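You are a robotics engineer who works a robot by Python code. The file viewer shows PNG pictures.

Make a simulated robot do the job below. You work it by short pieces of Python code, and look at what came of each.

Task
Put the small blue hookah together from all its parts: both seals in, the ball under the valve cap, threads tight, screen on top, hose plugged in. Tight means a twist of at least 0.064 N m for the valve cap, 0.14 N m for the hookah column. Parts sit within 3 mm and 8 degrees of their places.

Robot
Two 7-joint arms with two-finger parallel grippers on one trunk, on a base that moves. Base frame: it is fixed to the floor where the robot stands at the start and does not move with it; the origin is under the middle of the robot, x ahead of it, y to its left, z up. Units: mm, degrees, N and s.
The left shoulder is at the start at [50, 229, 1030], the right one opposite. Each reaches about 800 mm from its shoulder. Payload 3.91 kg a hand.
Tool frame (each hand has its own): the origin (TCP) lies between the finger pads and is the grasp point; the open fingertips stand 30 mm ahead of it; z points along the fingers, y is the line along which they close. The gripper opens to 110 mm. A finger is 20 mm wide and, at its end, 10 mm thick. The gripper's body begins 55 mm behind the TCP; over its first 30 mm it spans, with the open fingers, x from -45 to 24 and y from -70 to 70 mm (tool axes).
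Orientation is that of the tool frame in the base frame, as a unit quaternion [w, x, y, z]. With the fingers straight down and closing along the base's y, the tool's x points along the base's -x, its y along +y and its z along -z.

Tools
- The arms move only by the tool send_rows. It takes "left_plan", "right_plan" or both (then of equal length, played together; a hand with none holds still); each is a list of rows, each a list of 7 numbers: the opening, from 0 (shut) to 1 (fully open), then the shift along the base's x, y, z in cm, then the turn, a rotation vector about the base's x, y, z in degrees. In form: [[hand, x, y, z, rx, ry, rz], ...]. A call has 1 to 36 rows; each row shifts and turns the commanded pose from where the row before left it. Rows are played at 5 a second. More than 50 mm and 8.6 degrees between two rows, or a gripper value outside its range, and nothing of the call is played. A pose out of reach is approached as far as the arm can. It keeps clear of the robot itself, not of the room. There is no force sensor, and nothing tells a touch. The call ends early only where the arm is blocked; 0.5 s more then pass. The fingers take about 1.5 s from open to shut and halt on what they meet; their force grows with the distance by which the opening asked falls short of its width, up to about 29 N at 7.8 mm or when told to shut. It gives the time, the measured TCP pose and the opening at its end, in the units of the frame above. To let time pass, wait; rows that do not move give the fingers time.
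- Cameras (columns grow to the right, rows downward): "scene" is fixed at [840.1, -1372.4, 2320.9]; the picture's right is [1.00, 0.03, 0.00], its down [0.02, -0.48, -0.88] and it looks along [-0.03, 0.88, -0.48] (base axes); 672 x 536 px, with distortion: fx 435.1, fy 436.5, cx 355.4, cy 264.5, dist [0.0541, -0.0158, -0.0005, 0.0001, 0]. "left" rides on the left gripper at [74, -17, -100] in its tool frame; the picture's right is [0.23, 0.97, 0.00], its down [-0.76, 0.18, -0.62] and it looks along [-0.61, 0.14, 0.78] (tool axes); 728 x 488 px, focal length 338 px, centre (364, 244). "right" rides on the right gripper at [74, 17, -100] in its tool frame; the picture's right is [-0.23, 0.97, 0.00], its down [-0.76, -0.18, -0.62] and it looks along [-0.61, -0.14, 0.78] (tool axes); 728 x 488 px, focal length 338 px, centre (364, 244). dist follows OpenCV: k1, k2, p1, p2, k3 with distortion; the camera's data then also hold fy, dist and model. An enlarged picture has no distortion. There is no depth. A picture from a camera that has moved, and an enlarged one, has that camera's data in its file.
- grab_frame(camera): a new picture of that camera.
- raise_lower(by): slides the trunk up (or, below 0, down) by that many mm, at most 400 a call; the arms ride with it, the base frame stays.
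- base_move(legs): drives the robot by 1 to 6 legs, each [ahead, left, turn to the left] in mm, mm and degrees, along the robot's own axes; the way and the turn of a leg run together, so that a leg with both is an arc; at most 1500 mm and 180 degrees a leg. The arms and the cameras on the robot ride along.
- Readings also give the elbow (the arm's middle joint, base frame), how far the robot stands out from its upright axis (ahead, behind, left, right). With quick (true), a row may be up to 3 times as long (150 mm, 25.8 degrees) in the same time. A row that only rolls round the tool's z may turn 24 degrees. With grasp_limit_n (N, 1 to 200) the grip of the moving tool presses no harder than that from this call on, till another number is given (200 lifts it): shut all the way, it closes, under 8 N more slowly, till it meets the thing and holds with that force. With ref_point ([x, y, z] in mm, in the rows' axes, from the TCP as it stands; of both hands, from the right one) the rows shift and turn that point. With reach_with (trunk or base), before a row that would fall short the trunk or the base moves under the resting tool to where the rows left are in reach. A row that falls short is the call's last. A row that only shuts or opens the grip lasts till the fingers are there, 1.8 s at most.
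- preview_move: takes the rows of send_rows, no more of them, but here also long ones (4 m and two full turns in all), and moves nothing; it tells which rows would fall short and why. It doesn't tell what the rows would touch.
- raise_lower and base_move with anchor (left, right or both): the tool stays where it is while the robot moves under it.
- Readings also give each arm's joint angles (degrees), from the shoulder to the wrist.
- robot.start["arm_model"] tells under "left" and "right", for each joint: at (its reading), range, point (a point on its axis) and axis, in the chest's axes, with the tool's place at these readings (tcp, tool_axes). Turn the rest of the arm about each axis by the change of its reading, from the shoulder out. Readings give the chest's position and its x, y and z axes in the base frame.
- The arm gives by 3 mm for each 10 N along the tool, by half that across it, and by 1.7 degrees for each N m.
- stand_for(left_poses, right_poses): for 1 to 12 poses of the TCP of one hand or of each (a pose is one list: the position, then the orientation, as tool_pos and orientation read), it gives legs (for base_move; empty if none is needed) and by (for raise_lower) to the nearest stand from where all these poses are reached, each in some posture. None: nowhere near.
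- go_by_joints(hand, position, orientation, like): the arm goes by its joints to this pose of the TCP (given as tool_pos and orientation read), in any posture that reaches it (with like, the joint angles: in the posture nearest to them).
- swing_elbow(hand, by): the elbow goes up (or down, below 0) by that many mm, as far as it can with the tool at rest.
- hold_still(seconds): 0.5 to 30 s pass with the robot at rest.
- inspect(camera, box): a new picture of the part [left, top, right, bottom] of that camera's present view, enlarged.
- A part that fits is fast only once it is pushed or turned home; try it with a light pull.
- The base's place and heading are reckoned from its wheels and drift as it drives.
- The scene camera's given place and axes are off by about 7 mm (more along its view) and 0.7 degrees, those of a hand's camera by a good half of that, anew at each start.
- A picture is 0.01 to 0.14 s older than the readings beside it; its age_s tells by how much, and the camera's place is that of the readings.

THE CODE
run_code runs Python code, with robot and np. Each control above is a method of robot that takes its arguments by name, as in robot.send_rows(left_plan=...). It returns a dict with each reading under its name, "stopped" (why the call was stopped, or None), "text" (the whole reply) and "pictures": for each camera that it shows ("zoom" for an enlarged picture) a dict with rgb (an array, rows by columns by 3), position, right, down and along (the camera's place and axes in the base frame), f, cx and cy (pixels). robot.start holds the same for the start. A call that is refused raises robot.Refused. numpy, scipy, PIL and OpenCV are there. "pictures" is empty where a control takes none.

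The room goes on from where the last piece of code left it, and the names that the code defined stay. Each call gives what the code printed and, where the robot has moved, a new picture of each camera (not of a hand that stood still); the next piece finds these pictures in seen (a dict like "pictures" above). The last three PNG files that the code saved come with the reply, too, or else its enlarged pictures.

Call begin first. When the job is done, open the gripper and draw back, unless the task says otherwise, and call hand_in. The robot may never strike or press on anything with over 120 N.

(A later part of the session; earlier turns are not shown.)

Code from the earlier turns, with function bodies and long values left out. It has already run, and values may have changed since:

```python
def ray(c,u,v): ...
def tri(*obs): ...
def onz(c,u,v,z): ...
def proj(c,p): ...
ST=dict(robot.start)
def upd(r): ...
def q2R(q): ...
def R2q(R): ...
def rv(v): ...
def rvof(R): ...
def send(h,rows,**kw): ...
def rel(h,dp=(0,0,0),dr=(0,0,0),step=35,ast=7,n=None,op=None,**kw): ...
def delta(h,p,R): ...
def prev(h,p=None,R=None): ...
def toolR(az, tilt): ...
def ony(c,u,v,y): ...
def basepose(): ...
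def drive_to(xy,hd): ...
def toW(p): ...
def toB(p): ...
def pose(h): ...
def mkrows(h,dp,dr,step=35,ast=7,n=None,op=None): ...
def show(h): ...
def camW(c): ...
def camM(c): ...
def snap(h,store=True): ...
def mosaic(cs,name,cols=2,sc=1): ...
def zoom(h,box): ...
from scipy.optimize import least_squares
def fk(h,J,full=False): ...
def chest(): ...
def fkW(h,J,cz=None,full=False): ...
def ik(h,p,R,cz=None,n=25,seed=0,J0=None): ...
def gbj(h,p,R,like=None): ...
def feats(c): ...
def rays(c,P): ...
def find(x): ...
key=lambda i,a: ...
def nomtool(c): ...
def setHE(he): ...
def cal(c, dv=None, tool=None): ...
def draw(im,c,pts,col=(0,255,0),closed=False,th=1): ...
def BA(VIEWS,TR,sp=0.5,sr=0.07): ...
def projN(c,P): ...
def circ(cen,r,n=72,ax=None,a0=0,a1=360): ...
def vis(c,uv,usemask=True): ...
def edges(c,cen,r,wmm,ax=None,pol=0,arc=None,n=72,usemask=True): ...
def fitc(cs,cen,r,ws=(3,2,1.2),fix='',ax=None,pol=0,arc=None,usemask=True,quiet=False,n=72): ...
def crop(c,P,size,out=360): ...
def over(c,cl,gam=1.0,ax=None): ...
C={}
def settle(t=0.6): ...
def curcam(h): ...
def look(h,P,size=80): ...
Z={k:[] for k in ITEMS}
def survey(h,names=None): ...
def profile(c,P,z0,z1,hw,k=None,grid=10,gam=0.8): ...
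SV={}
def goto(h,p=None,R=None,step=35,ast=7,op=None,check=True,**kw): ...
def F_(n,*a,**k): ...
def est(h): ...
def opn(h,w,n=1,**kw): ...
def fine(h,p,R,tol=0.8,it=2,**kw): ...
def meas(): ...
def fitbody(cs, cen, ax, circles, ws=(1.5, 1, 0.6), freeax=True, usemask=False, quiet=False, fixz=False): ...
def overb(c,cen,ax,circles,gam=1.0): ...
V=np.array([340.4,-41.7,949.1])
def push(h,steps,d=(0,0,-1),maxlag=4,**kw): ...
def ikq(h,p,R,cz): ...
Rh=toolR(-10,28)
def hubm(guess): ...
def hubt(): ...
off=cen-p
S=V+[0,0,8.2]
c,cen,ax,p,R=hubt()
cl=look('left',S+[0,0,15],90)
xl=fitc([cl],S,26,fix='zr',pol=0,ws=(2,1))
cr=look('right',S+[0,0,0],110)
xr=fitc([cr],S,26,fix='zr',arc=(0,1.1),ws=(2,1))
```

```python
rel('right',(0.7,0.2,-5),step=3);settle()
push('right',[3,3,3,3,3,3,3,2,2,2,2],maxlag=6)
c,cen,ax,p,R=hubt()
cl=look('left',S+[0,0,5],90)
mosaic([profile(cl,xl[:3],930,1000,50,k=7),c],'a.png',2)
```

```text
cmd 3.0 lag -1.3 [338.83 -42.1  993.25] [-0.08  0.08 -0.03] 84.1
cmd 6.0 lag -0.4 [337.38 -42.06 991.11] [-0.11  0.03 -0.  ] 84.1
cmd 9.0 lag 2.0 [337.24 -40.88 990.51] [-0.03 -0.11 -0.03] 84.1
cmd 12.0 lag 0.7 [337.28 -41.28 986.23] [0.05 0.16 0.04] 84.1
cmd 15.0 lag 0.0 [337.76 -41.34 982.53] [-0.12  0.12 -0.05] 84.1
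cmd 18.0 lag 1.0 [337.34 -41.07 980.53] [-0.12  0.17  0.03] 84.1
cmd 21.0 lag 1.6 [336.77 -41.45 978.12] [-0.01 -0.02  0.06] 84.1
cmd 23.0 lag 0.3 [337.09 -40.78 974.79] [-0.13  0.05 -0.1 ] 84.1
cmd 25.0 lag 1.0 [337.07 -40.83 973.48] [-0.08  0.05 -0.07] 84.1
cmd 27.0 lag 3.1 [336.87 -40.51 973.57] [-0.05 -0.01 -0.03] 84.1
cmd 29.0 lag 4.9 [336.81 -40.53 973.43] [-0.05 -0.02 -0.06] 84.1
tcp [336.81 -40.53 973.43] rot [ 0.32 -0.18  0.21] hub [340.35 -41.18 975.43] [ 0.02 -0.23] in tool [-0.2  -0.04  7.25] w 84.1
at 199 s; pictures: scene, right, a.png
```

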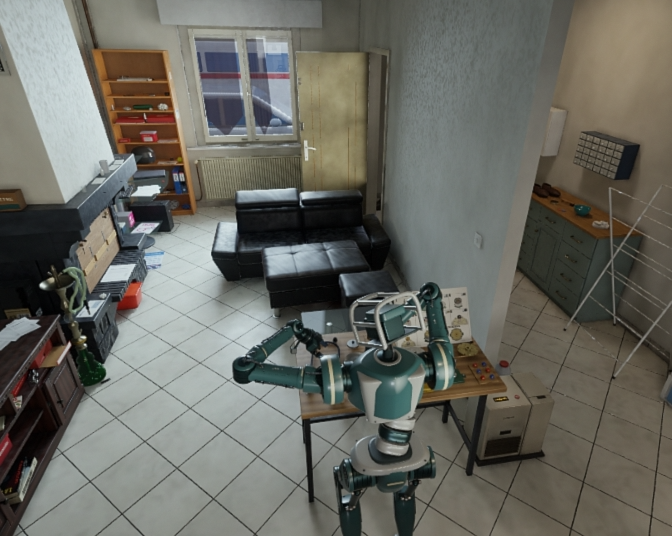

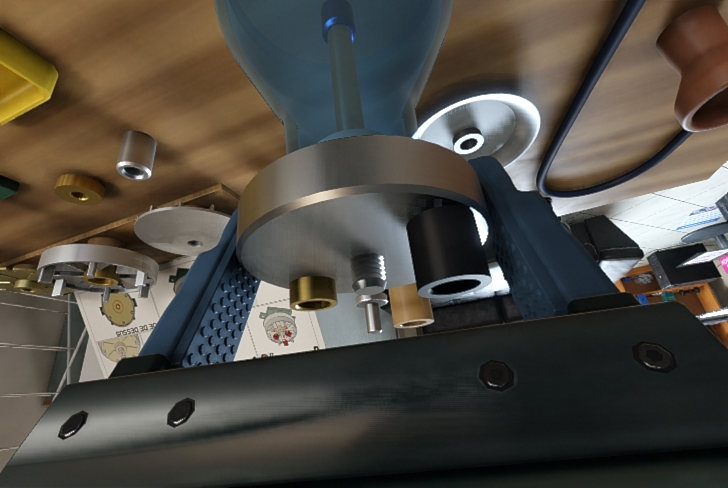

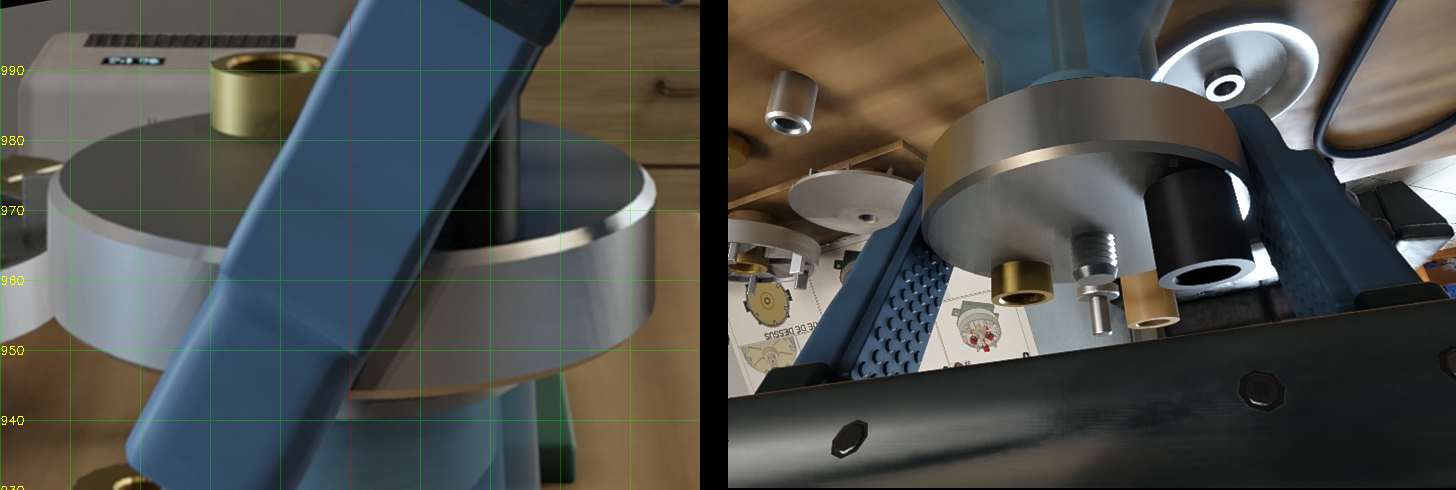

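```python
push('right',[2,1.5],maxlag=6)
rel('right',(0,0,7.5),step=3);print(est('right')[0])
opn('right',110);settle()
rel('right',-50*Rh[:,2],step=15)
goto('right',[350,-55,1060],toolR(0,0));settle();show('right')
HC=np.array([340.4,-41.3,975.4])
h2=look('right',HC+[0,0,5],110)
goto('right',[345,-50,1050],toolR(55,5));settle();show('right')
h3=look('right',HC+[0,0,5],110);h4=look('left',HC+[0,0,5],110)
hv=[h2,h3]
F_('hub_top',hv,HC,41.5,ws=(1.5,1,.6),fix='r')
F_('black_o',hv,HC+[-13,28.3,20],10,ws=(3,2,1,.5));F_('black_i',hv,C['black_o'][:3],6.7,ws=(1,.5))
F_('brass_o',hv,HC+[13,-28.3,9],8.8,ws=(3,2,1,.5));F_('brass_i',hv,C['brass_o'][:3],6.2,ws=(1,.5))
mosaic([over(c,[C[k] for k in('hub_top','black_o','black_i','brass_o','brass_i')]) for c in(h2,h3,h4)],'a.png',2)
```

```text
cmd 2.0 lag 1.9 [336.85 -40.3  973.38] [-0.13 -0.27  0.01] 84.1
cmd 3.5 lag 3.4 [336.82 -40.31 973.32] [-0.03 -0.35  0.  ] 84.1
[337.73 -41.71 973.36]
right [ 350.37  -55.14 1061.5 ] z [-0.001, 0.002, -1.0] y [-0.004, 1.0, 0.002] w 110.1 J [121.3, 25.7, -104.6, 114.9, -64.2, 78.7, -97.2] elb [ 298. -348. 1302.] chest z 1154.2
right [ 345.49  -50.37 1047.3 ] z [0.054, 0.068, -0.996] y [-0.818, 0.575, -0.005] w 110.1 J [114.7, 28.4, -99.0, 119.4, -72.6, 78.4, -146.3] elb [ 308. -362. 1271.] chest z 1157.2
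hub_top fit [341.02 -42.54 976.59  41.5 ] n 110 views 2 med 0.24
black_o fit [328.28 -13.86 994.77  10.05] n 92 views 2 med 0.06
black_i fit [328.78 -14.07 994.54   6.69] n 116 views 2 med 0.17
brass_o fit [354.45 -70.71 983.38   7.  ] n 112 views 2 med 0.09
brass_i fit [355.04 -70.85 983.16   6.67] n 103 views 2 med 0.13
at 209 s; pictures: scene, right, a.png
```

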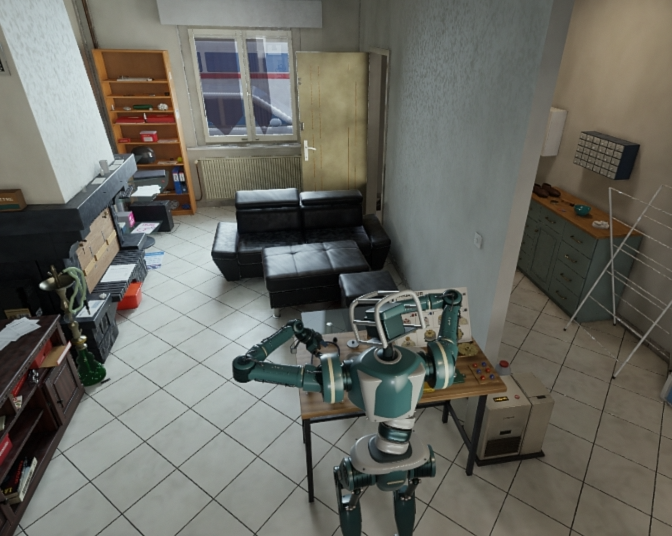

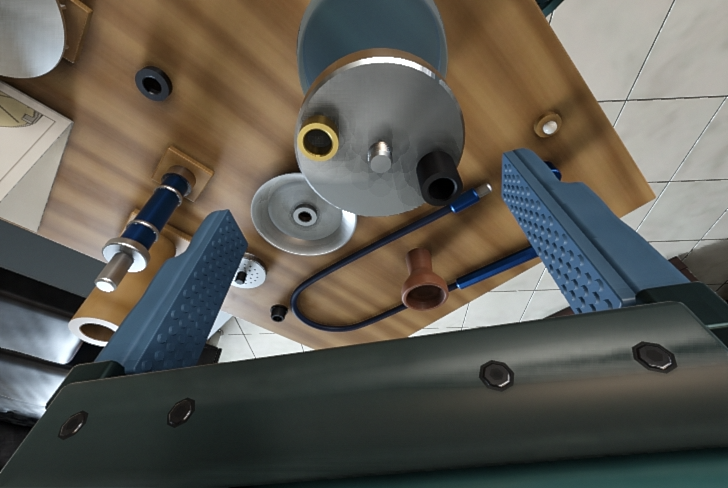

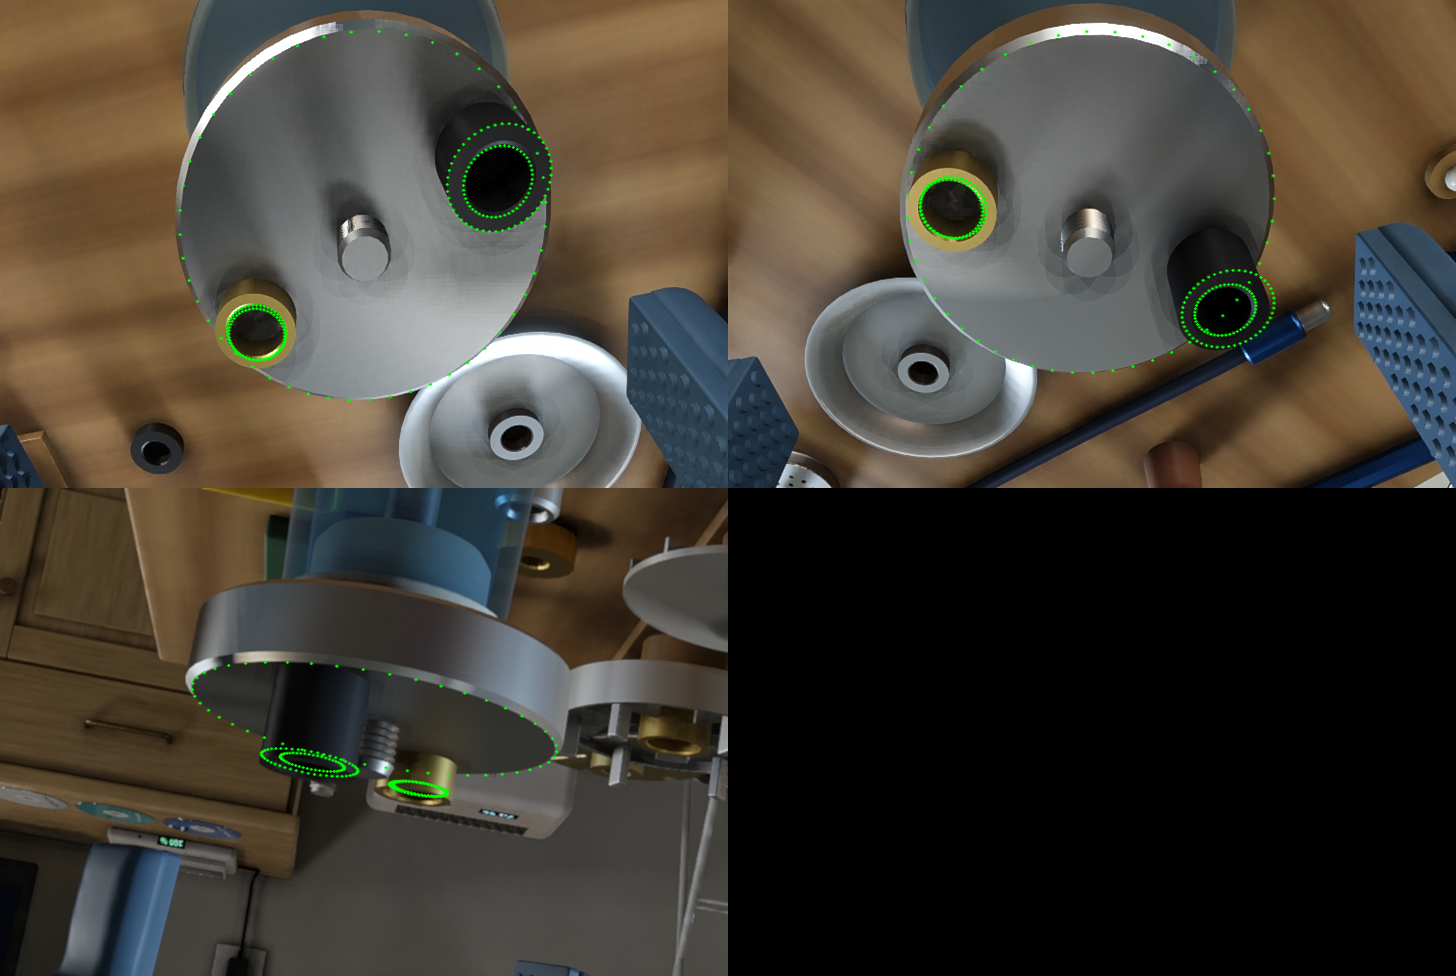

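```python
F_('brass_o',hv,[354,-70.5,985.5],9.5,ws=(1.2,.8,.5));F_('brass_i',hv,C['brass_o'][:3]-[0,0,.5],6.4,ws=(.8,.5),fix='xy')
goto('right',[400,-280,1060],toolR(70,30));settle();show('right')
Rl=toolR(-65,0)
goto('left',[300,170,1000],Rl,op=32/110);goto('left',[266.4,133.3,890],Rl,step=20);settle();show('left')
B0=np.array([266.4,133.3,806.])
cb=look('left',B0,45);Z['ball'].append(cb)
def sph(c,P,r,ws=(2,1,.5),pol=0,arc=None):
    P=np.array(P,float)
    for w in ws:
        d=c['position']-P;d/=np.linalg.norm(d)
        e=edges(c,P,r,w,d,pol,None,72,False)
        if arc is not None:
            k=arc(e[1]);e=tuple(a[k] for a in e)
        b1=np.cross(d,[0,0,1]);b1/=np.linalg.norm(b1);b2=np.cross(d,b1)
        f=lambda y:((projN(c,circ(P+y[0]*b1+y[1]*b2,y[2],72,d)[e[0]])-e[1])*e[2]).sum(1)*np.linalg.norm(c['position']-P)/c['f']*np.sqrt(e[3])
        s=least_squares(f,[0,0,r],loss='cauchy',f_scale=w/4);P=P+s.x[0]*b1+s.x[1]*b2;r=s.x[2]
    return P,r,d
obs=[]
for c in Z['ball']+[SV['vase']]:
    P,r_,d=sph(c,B0,5.3,pol=-1);obs.append((c,*proj(c,P)));print(P,r_)
print(tri(*obs))
mosaic([cb,over(h3,[C['brass_o'],C['brass_i']])],'a.png',2)
```

```text
brass_o fit [354.64 -70.84 984.48   9.49] n 96 views 2 med 0.06
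brass_i fit [354.64 -70.84 984.06   6.52] n 86 views 2 med 0.07
Traceback (most recent call last):
  File "code54", line 3, in <module>
    goto('right',[400,-280,1060],toolR(70,30));settle();show('right')
    ~~~~^^^^^^^^^^^^^^^^^^^^^^^^^^^^^^^^^^^^^^
  File "code30", line 7, in goto
    if not t.startswith('every'): raise RuntimeError(t)
                                  ^^^^^^^^^^^^^^^^^^^^^
RuntimeError: right hand would fall short: row 4, 5, 6, 7 (row 4: joint 7 at its end (1 is at the shoulder); short by 18.0 mm and 2.0 degrees; another posture of the arm reaches the last pose; with reach_with the robot looks for a place from which the rows are in reach)
at 209 s; pictures: scene
```

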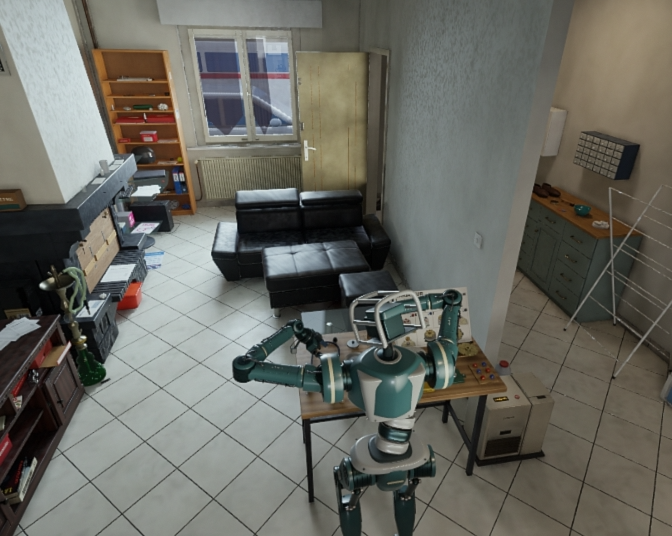

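```python
HC=np.array([340.7,-41.8,975.6])
for az,t in[(70,80),(90,80),(90,65),(110,80)]:
    R=toolR(az,t);P=HC-[0,0,9]-15*R[:,2]
    for o in ik('right',P,R,n=8): print(az,t,round(o[0]),o[1].round(),o[2].round())
```

```text
70 80 9 [  47.   65.  -81.  135. -148.    1. -156.] [ 158. -504. 1059.]
70 80 9 [ 11.  55. -40. 135.  83. -21. -35.] [ 100. -477.  976.]
70 80 9 [ -7.  28. -14. 135.  78. -52. -43.] [  35. -371.  881.]
70 80 9 [ 43.  65. -76. 135.  66.  -3. -11.] [ 152. -503. 1051.]
90 80 22 [  8.  33. -19. 122. 102. -64. -58.] [ 102. -393.  898.]
90 80 22 [ 47.  61. -73. 122. -36.  30.  93.] [ 176. -491. 1048.]
90 80 10 [  94.   56. -128.  122. -154.  -28. -141.] [ 236. -478. 1159.]
90 65 18 [ 26.  47. -37. 126.  97. -56. -42.] [ 158. -450.  967.]
90 65 18 [ 70.  61. -89. 126. -58.  28. 124.] [ 205. -492. 1100.]
90 65 4 [ 115.   47. -143.  126. -150.  -19. -135.] [ 253. -449. 1237.]
110 80 37 [ 24.  35. -32. 107. 119. -76. -69.] [ 171. -399.  927.]
110 80 37 [ 53.  51. -72. 107. -34.  56.  91.] [ 218. -461. 1036.]
110 80 2 [ 102.   42. -136.  107. -162.  -51. -132.] [ 284. -429. 1191.]
at 209 s; pictures: none, as the robot has not moved
```

```python
goto('right',[380,-150,1120],toolR(30,5));goto('right',[380,-330,1150],toolR(20,15));show('right')
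Rp=toolR(85,55);Pp=np.array([380,-260,1110.])
s=ik('right',Pp,Rp,n=1,J0=[100,70,-100,110,120,-50,-40]);print(s)
r=gbj('right',Pp,Rp,s[0][1]);show('right')
```

```text
right [ 382.15 -329.93 1150.4 ] z [0.24, 0.09, -0.967] y [-0.342, 0.94, 0.003] w 110.1 J [127.5, 75.0, -95.8, 115.3, -73.2, 99.4, -157.1] elb [ 131. -527. 1209.] chest z 1150.7
[(29.12735963862596, array([ 47.09,  79.84, -29.46, 112.16, 134.87, -76.13, -53.97]), array([ 108.51, -533.52, 1119.79]))]
right [ 380.4 -260.2 1110.2] z [0.067, 0.817, -0.573] y [-0.996, 0.084, 0.002] w 110.1 J [46.0, 78.7, -27.6, 111.9, 134.0, -77.0, -53.0] elb [ 111. -533. 1114.] chest z 1149.7
at 217 s; pictures: scene, right
```

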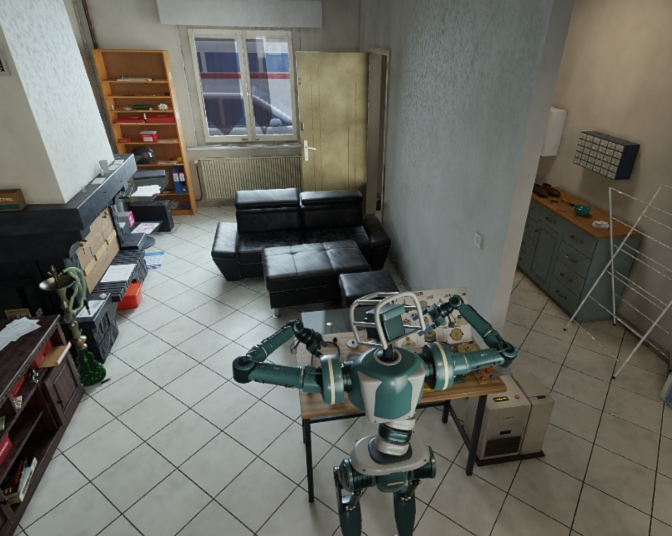

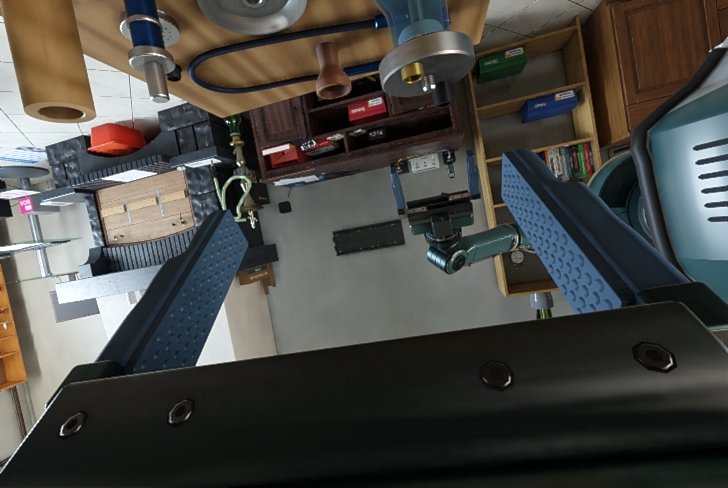

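```python
goto('right',[370,-200,1015],toolR(95,52));settle();show('right')
Rl=toolR(-65,0)
goto('left',[300,170,1000],Rl,op=32/110);goto('left',[266.4,133.3,890],Rl,step=20);settle();show('left')
B0=np.array([266.4,133.3,806.])
cb=look('left',B0,45);Z['ball'].append(cb)
def sph(c,P,r,ws=(2,1,.5),pol=0,arc=None):
    P=np.array(P,float)
    for w in ws:
        d=c['position']-P;d/=np.linalg.norm(d)
        e=edges(c,P,r,w,d,pol,None,72,False)
        if arc is not None:
            k=arc(e[1]);e=tuple(a[k] for a in e)
        b1=np.cross(d,[0,0,1]);b1/=np.linalg.norm(b1);b2=np.cross(d,b1)
        f=lambda y:((projN(c,circ(P+y[0]*b1+y[1]*b2,y[2],72,d)[e[0]])-e[1])*e[2]).sum(1)*np.linalg.norm(c['position']-P)/c['f']*np.sqrt(e[3])
        s=least_squares(f,[0,0,r],loss='cauchy',f_scale=w/4);P=P+s.x[0]*b1+s.x[1]*b2;r=s.x[2]
    return P,r,d
obs=[]
for c in Z['ball']+[SV['vase']]:
    P,r_,d=sph(c,B0,5.3,pol=-1);obs.append((c,*proj(c,P)));print(P,r_)
print(tri(*obs))
mosaic([cb,crop(SV['vase'],B0,45,488)],'a.png',2)
```

```text
right [ 369.79 -200.39 1016.  ] z [-0.069, 0.786, -0.614] y [-0.996, -0.086, 0.001] w 110.1 J [40.1, 68.9, -35.0, 116.5, 121.9, -73.7, -57.9] elb [ 139. -515. 1066.] chest z 1149.8
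left [267.14 133.55 890.3 ] z [0.0, 0.0, -1.0] y [0.906, 0.424, 0.0] w 31.8 J [104.8, 38.2, -122.4, 139.6, 79.7, -66.3, 35.3] elb [ 295.  406. 1204.] chest z 1148.8
[266.32 133.87 806.03] 6.062822112358476
[266.98 132.79 806.31] 6.052937283132388
[266.94 134.18 807.18] 6.072326846621867
(array([266.59, 133.5 , 807.84]), [0.39, 0.2, 0.31])
at 223 s; pictures: scene, right, left, a.png
```

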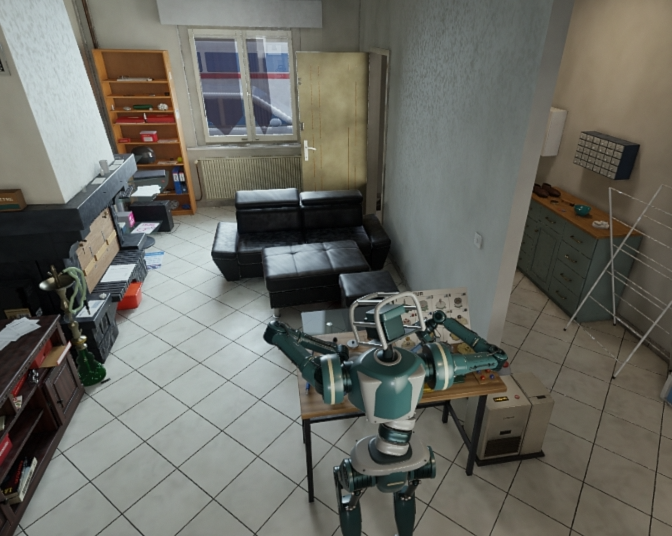

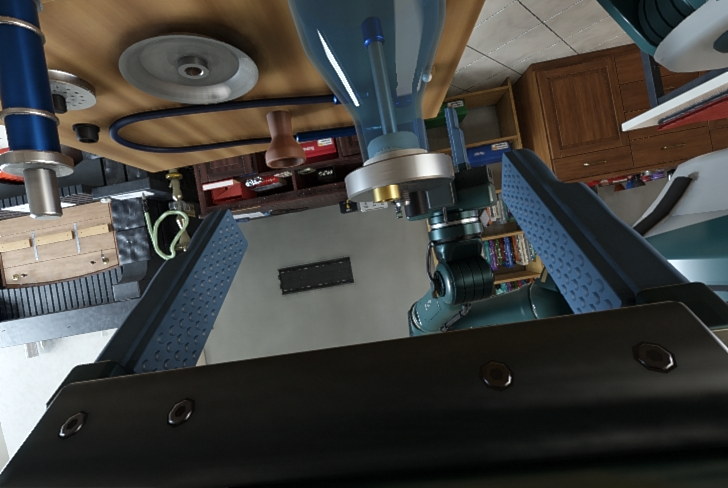

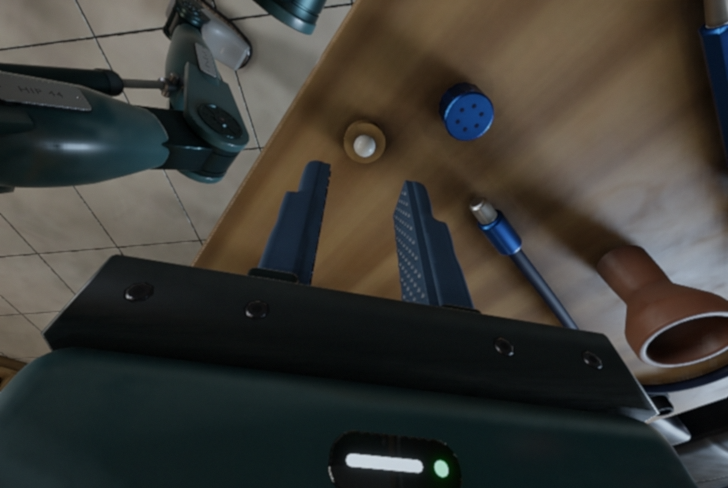

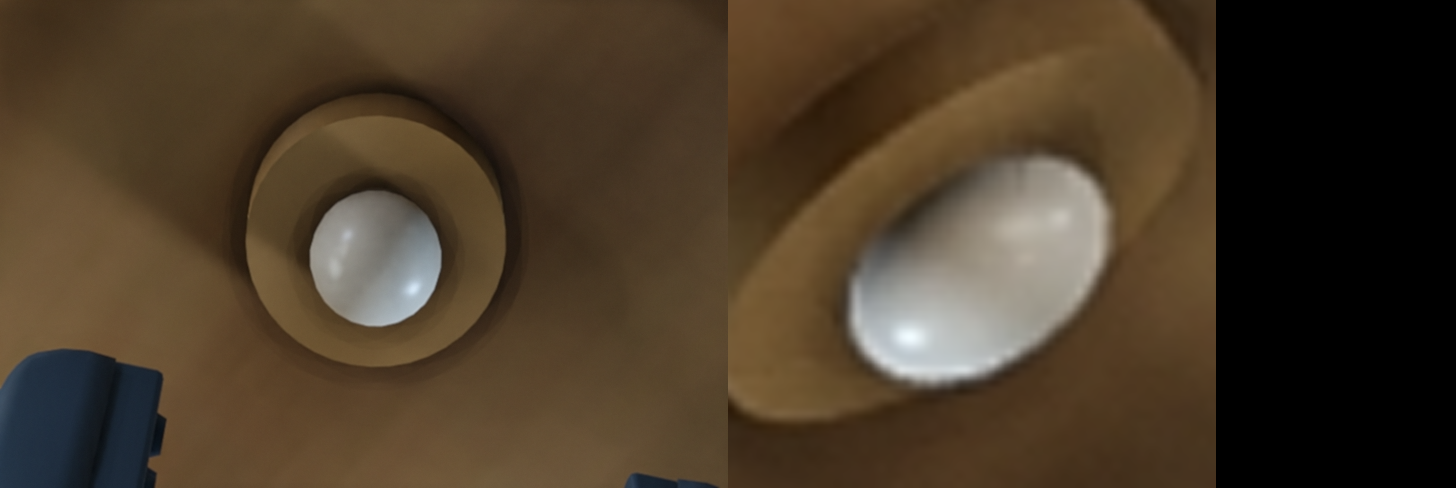

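```python
B0=np.array([266.6,133.5,807.8])
F_('ring',Z['ball']+[SV['vase']],[266.6,133.5,804],12,ws=(1,.7,.5),usemask=False)
fine('left',[B0[0],B0[1],850],Rl,it=1)
def ballm(h,guess):
    p,R=est(h);c=look(h,guess,45);P,r_,d=sph(c,guess,6,pol=-1);return c,P,r_,d,p,R
c,P,r_,d,p,R=ballm('left',B0);Pz=P+d*(B0[2]-P[2])/d[2];print(P,r_,Pz,Pz-p)
F_('ring2',[c],C['ring'][:3],C['ring'][3],fix='r',ws=(1,.7,.5),usemask=False)
mosaic([over(c,[C['ring2']])],'a.png',1)
```

```text
ring fit [266.69 133.27 804.72  12.04] n 158 views 3 med 0.07
fine left err [ 1.96 -0.7   0.11] [ 0.07 -0.13 -0.07]
[265.59 133.78 807.35] 6.043560959306042 [265.45 133.97 807.8 ] [  0.81  -0.23 -42.09]
ring2 fit [265.4  134.04 804.95  12.04] n 71 views 1 med 0.03
at 225 s; pictures: scene, left, a.png
```

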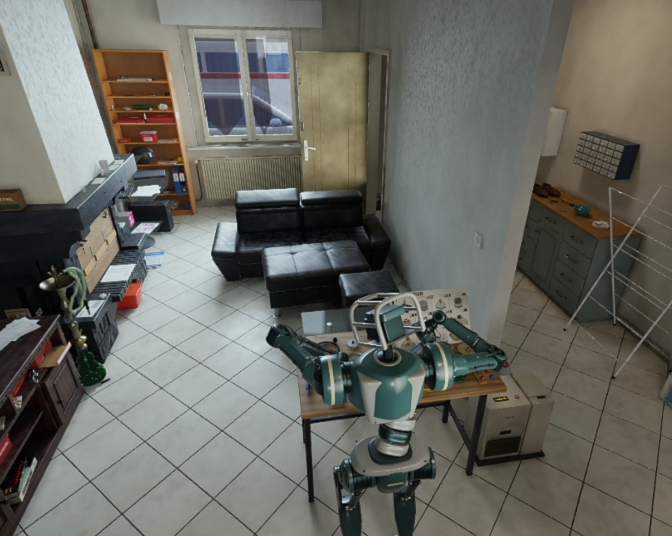

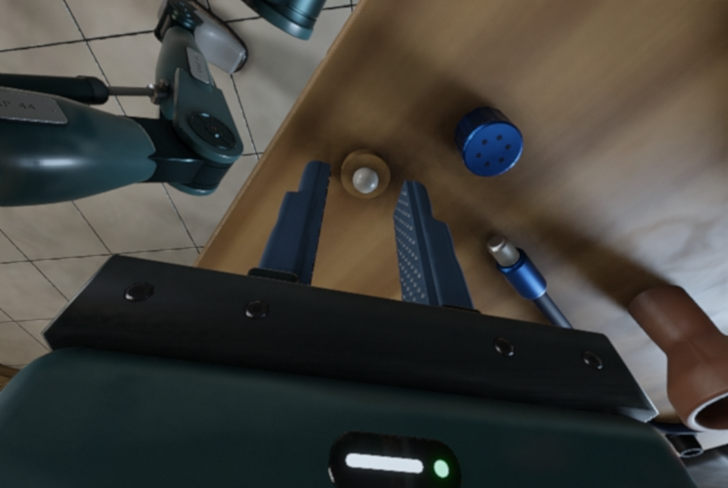

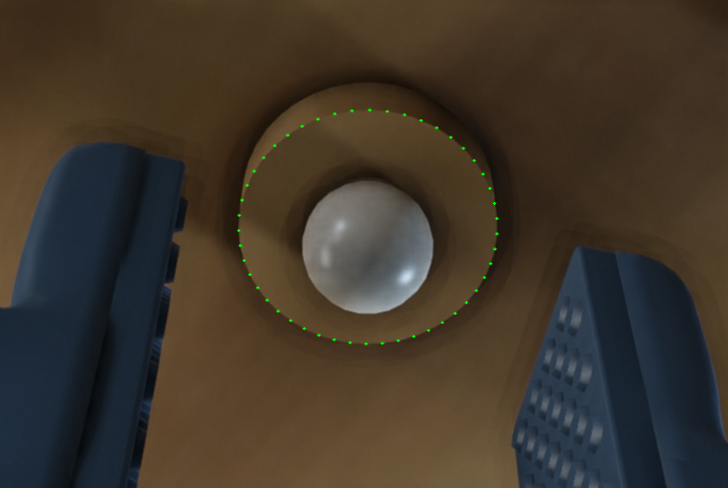

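```python
def ringm():
    p,R=est('left');c=look('left',B0,45);x=fitc([c],C['ring2'][:3],12.04,fix='r',ws=(2,1,.5),usemask=False,quiet=True);print('ring-tcp',x[:3]-p,'tool',R.T@(x[:3]-p));return c,x,p,R
c,x,p,R=ringm()
rel('left',x[:3]+[0,0,33.5]-p,step=4,op=22/110);settle();c,x,p,R=ringm()
rel('left',x[:3]+[0,0,30.7]-p,step=2);settle();c,x,p,R=ringm()
mosaic([over(c,[x])],'a.png',1)
```

```text
ring-tcp [  0.77  -0.17 -44.97] tool [-0.47  0.74 44.96]
ring-tcp [ -0.76   0.06 -34.51] tool [ 0.36 -0.59 34.52]
ring-tcp [ -0.84   1.95 -34.01] tool [ 2.13  0.07 34.01]
at 228 s; pictures: scene, left, a.png
```

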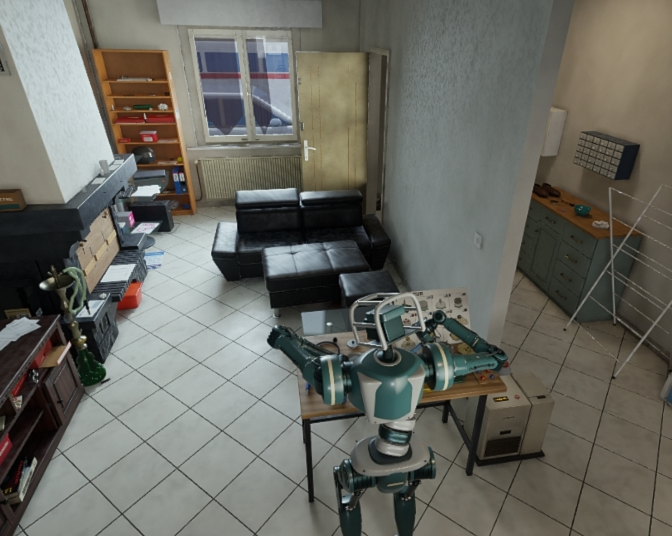

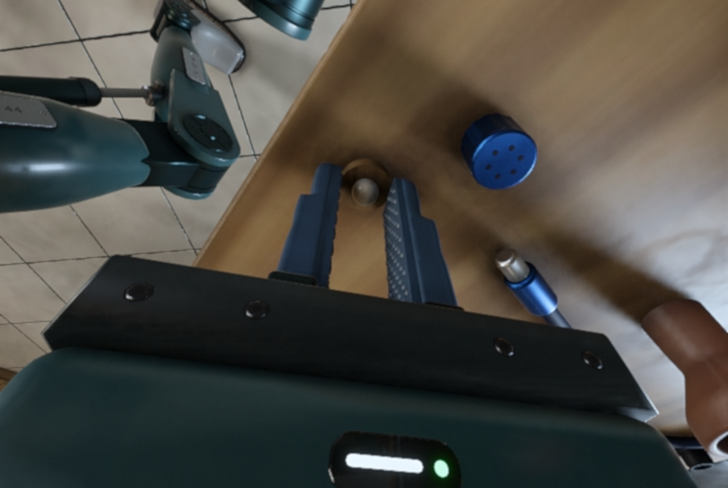

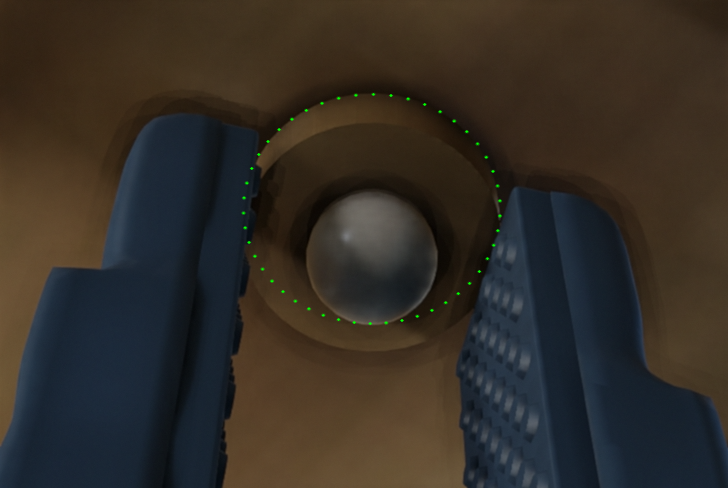

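```python
P,r_,d=sph(c,onz(c,372,258,807.8),6,ws=(.8,.5,.3));print(P,r_,R.T@(P-p))
x=fitc([c],[P[0],P[1],804.8],12.04,fix='r',ws=(.7,.5,.3),usemask=False);print(R.T@(x[:3]-p),p)
mosaic([over(c,[x],0.7)],'a.png',1)
```

```text
[266.79 133.41 807.82] 6.082366510015204 [ 0.15  0.56 29.3 ]
fit [266.5  133.79 805.65  12.04] n 62 views 1 med 0.03
[ 0.61  0.45 31.46] [266.35 133.05 837.11]
at 228 s; pictures: a.png
```

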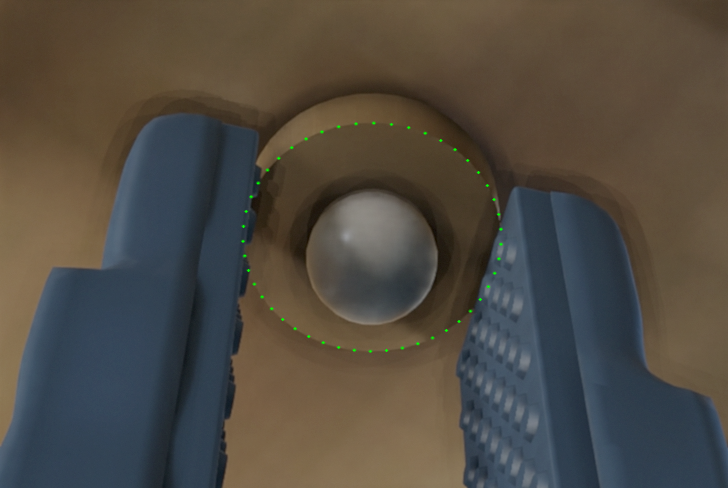

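```python
rel('left',0.4*R[:,1]+[0,0,-1.5]);settle();p,R=est('left');print(p)
c=look('left',B0,45);x=fitc([c],[266.6,133.6,805.2],12.04,fix='r',ws=(.9,.5,.3),usemask=False);print(R.T@(x[:3]-p))
opn('left',0,grasp_limit_n=10);settle(1.2);print(ST['left_grip_width'])
rel('left',(0,0,12),step=3);settle();p,R=est('left')
c2=look('left',p+R@[0,0,27.5],45);P,r_,d=sph(c2,p+R@[0,0,27.5],6,ws=(1.2,.6,.3));print(r_,R.T@(P-p),ST['left_grip_width'])
mosaic([over(c,[x],0.7),over(c2,[np.r_[P,r_]],0.7,d)],'a.png',2)
```

```text
[266.37 133.16 837.13]
fit [266.53 133.81 805.63  12.04] n 62 views 1 med 0.03
[ 0.59  0.45 31.5 ]
10.9
5.923040709247427 [ 0.68 -0.28 27.92] 10.8
at 233 s; pictures: scene, left, a.png
```

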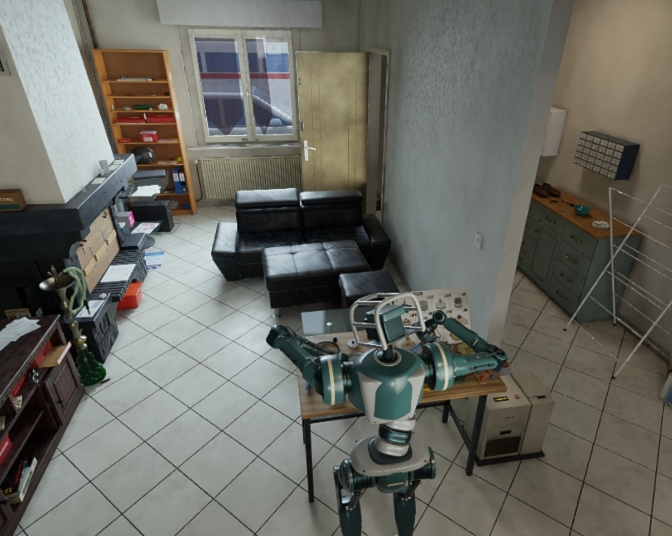

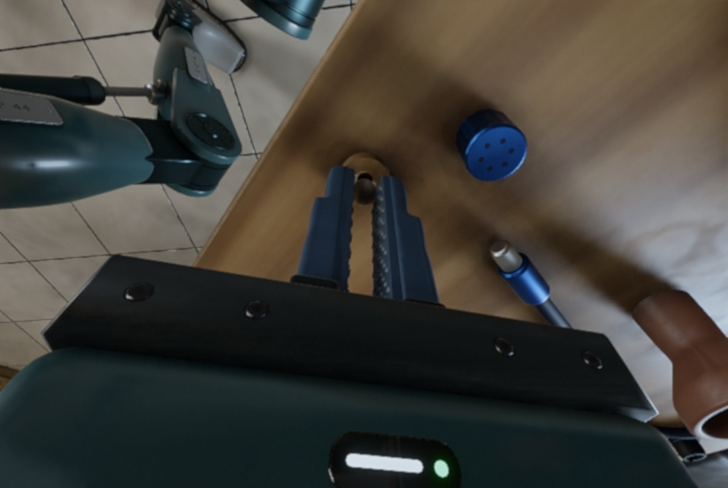

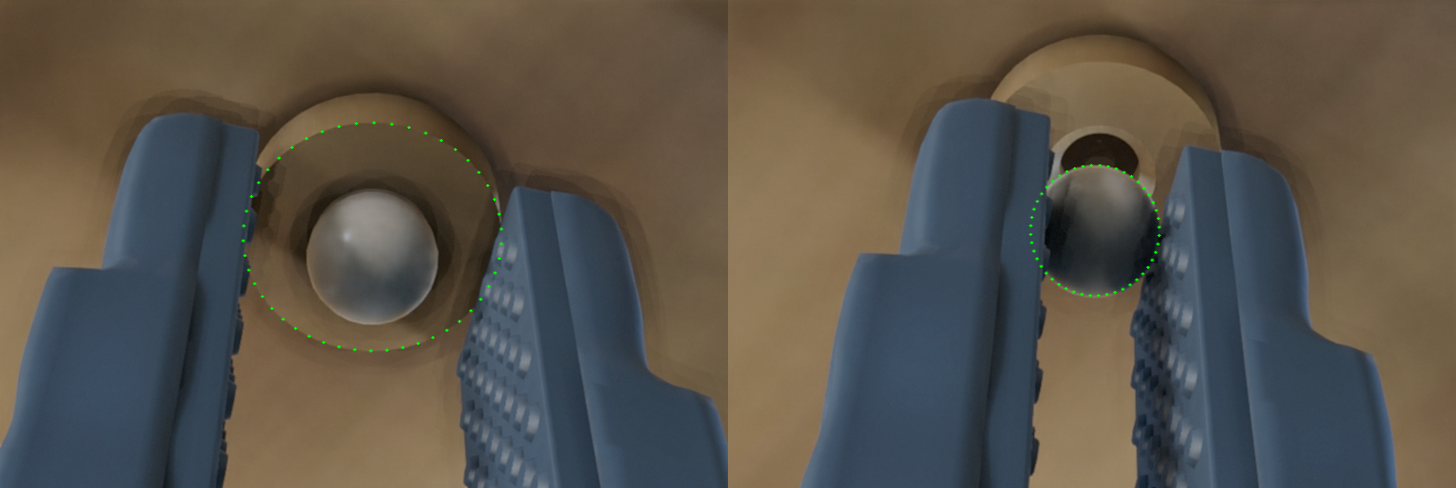

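```python
settle(3);p,R=est('left')
c2=look('left',p+R@[0,0,28],45);P2,r_,d=sph(c2,p+R@[0.68,-0.28,27.9],6,ws=(.6,.3));bt=R.T@(P2-p);print(r_,bt,ST['left_grip_width'])
if np.linalg.norm(bt-[0.68,-0.28,27.92])<0.3:
    BP=C['brass_o'][:3].copy()
    goto('left',[285,125,1060],Rl,step=18)
    goto('left',[BP[0],BP[1],1050],Rl,step=18);settle()
    p,R=est('left');rel('left',BP+[0,0,44]-p,rvof(Rl@R.T),step=6);settle();show('left')
    p,R=est('left');c=look('left',BP+[0,0,6],50);cr=look('right',BP+[0,0,8],50)
    P2,r_,d=sph(c,p+R@bt,6,ws=(.6,.3));print(R.T@(P2-p),P2)
    xl=fitc([c],BP,9.5,fix='zr',usemask=False,ws=(1.5,.8,.4));xr=fitc([cr],BP,9.5,fix='zr',ws=(1.5,.8,.4))
    mosaic([over(c,[xl]),profile(cr,xr[:3],970,1015,25,k=11,grid=5)],'a.png',2)
```

```text
5.921240673888692 [ 0.7  -0.25 27.91] 10.8
left [ 356.28  -70.07 1026.4 ] z [0.0, 0.0, -1.0] y [0.906, 0.424, 0.0] w 10.8 J [116.0, 2.5, -103.5, 97.2, 115.1, -75.9, 23.4] elb [ 328.  218. 1282.] chest z 1150.0
[ 0.67 -0.32 27.9 ] [355.13 -70.05 998.96]
fit [354.95 -72.12 984.48   9.5 ] n 32 views 1 med 0.11
fit [353.44 -70.93 984.48   9.5 ] n 69 views 1 med 0.04
at 244 s; pictures: scene, left, a.png
```

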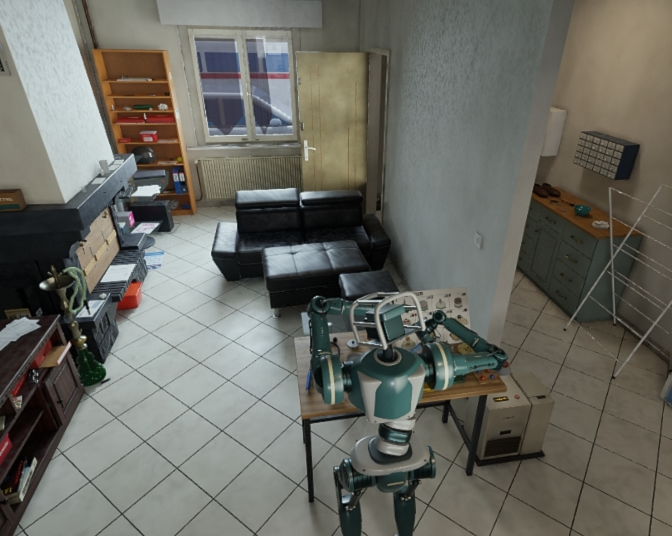

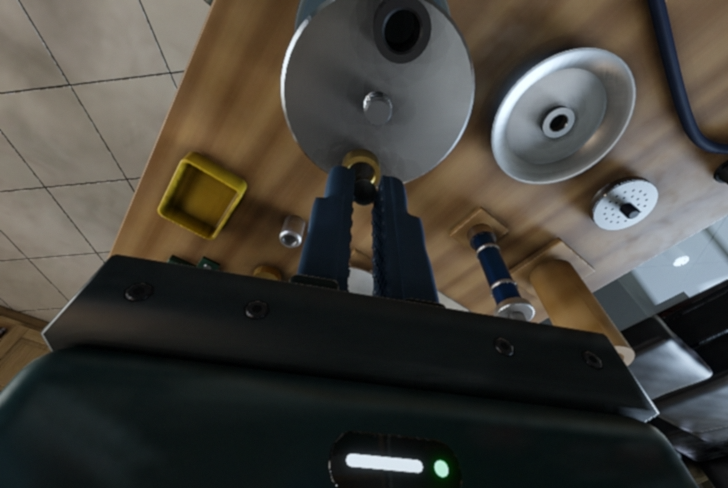

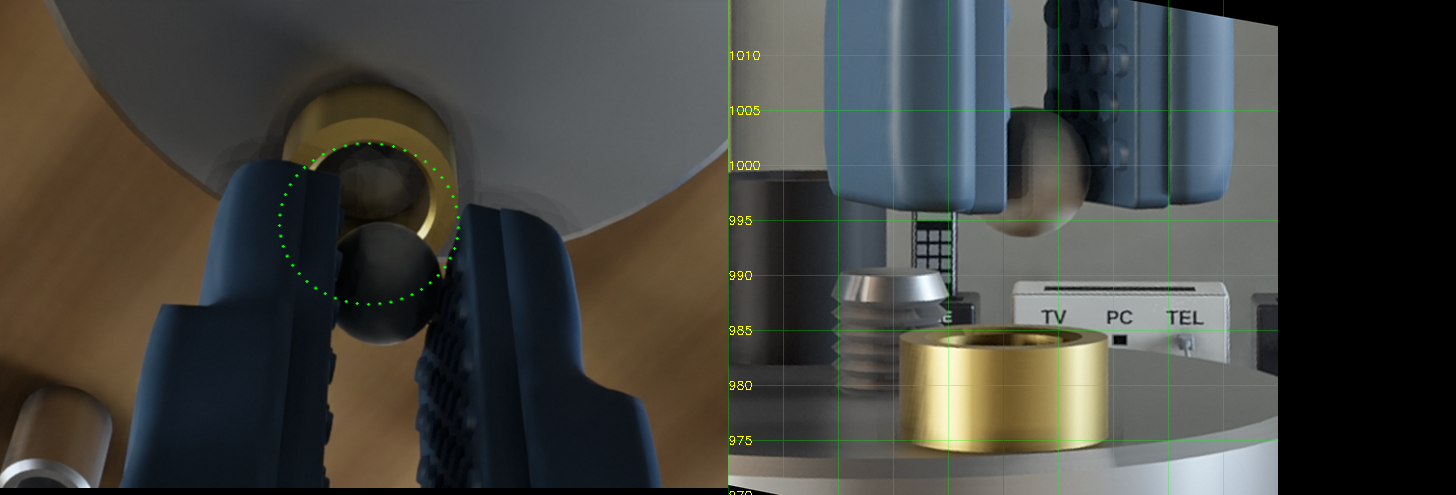

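```python
def portm(guess):
    p,R=est('left');c=look('left',BP+[0,0,6],50);cr=look('right',BP+[0,0,8],50)
    P2,r_,d=sph(c,p+R@bt,6,ws=(.6,.3))
    xl=fitc([c],guess,9.5,fix='zr',usemask=False,ws=(.9,.6,.4),arc=(0.55,1.1),n=144);xr=fitc([cr],[353.44,-70.93,BP[2]],9.5,fix='zr',ws=(.8,.4))
    print('ball',P2,'ball-port (left cam)',P2-xl[:3])
    return c,cr,xl,xr,P2
g=onz(c,372,199,BP[2]);print(g)
c,cr,xl,xr,P2=portm(g)
mosaic([over(c,[xl,np.r_[xl[:3],7]],0.7)],'a.png',1)
```

```text
[353.28 -69.39 984.48]
fit [353.18 -70.01 984.48   9.5 ] n 44 views 1 med 0.02
fit [353.44 -70.94 984.48   9.5 ] n 68 views 1 med 0.04
ball [355.13 -70.05 998.96] ball-port (left cam) [ 1.95 -0.04 14.48]
at 244 s; pictures: a.png
```

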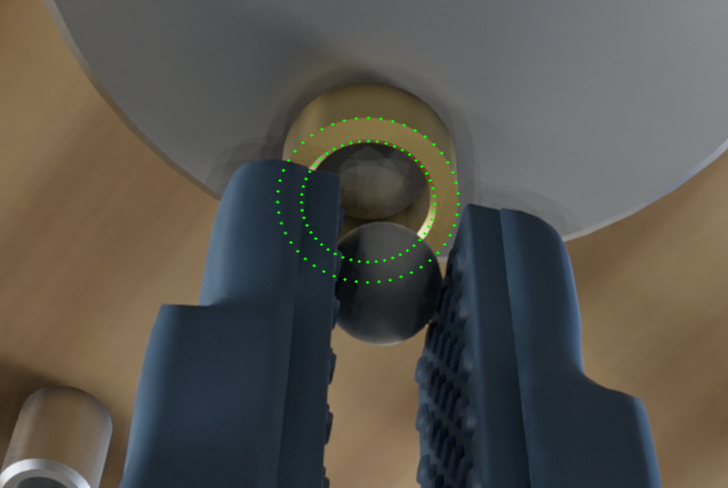

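```python
rel('left',(-2,-0.2,-7.5),step=3);settle()
c,cr,xl,xr,P2=portm(xl[:3])
mosaic([over(c,[xl],0.7),profile(cr,xr[:3],970,1015,25,k=11,grid=5)],'a.png',2)
```

```text
fit [353.49 -70.14 984.48   9.5 ] n 37 views 1 med 0.02
fit [353.45 -70.8  984.48   9.5 ] n 67 views 1 med 0.05
ball [353.08 -70.55 991.56] ball-port (left cam) [-0.41 -0.41  7.08]
at 246 s; pictures: scene, left, a.png
```

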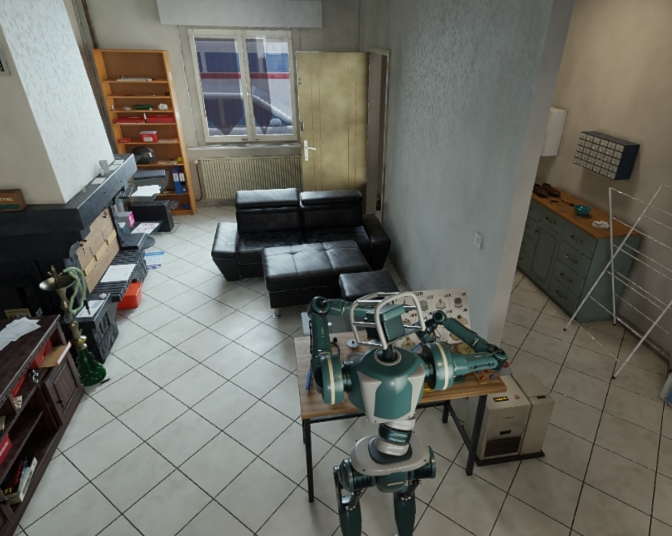

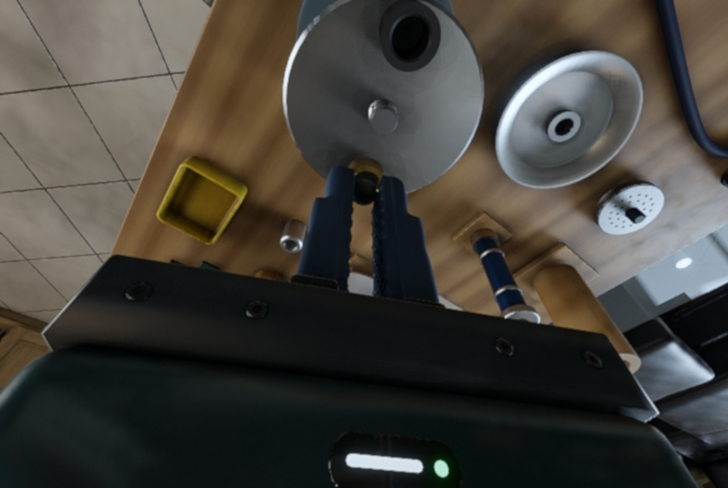

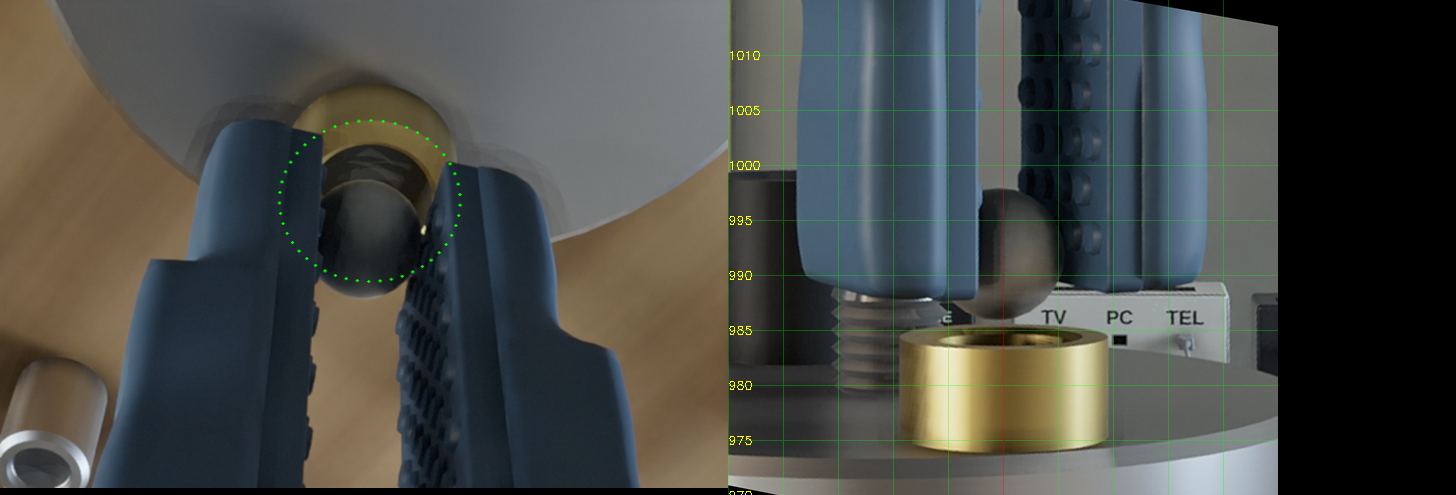

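```python
rel('left',(0.3,0.2,-2.8),step=2);settle()
cr0=look('right',BP+[0,0,8],50)
opn('left',17);settle(1.0)
rel('left',(0,0,30),step=8);opn('left',40);settle()
c=look('left',BP+[0,0,0],50);cr=look('right',BP+[0,0,8],50)
mosaic([profile(cr0,xr[:3],970,1015,25,k=11,grid=5),over(c,[],0.7),profile(cr,xr[:3],970,1015,25,k=11,grid=5)],'a.png',3)
```

```text
at 251 s; pictures: scene, left
```

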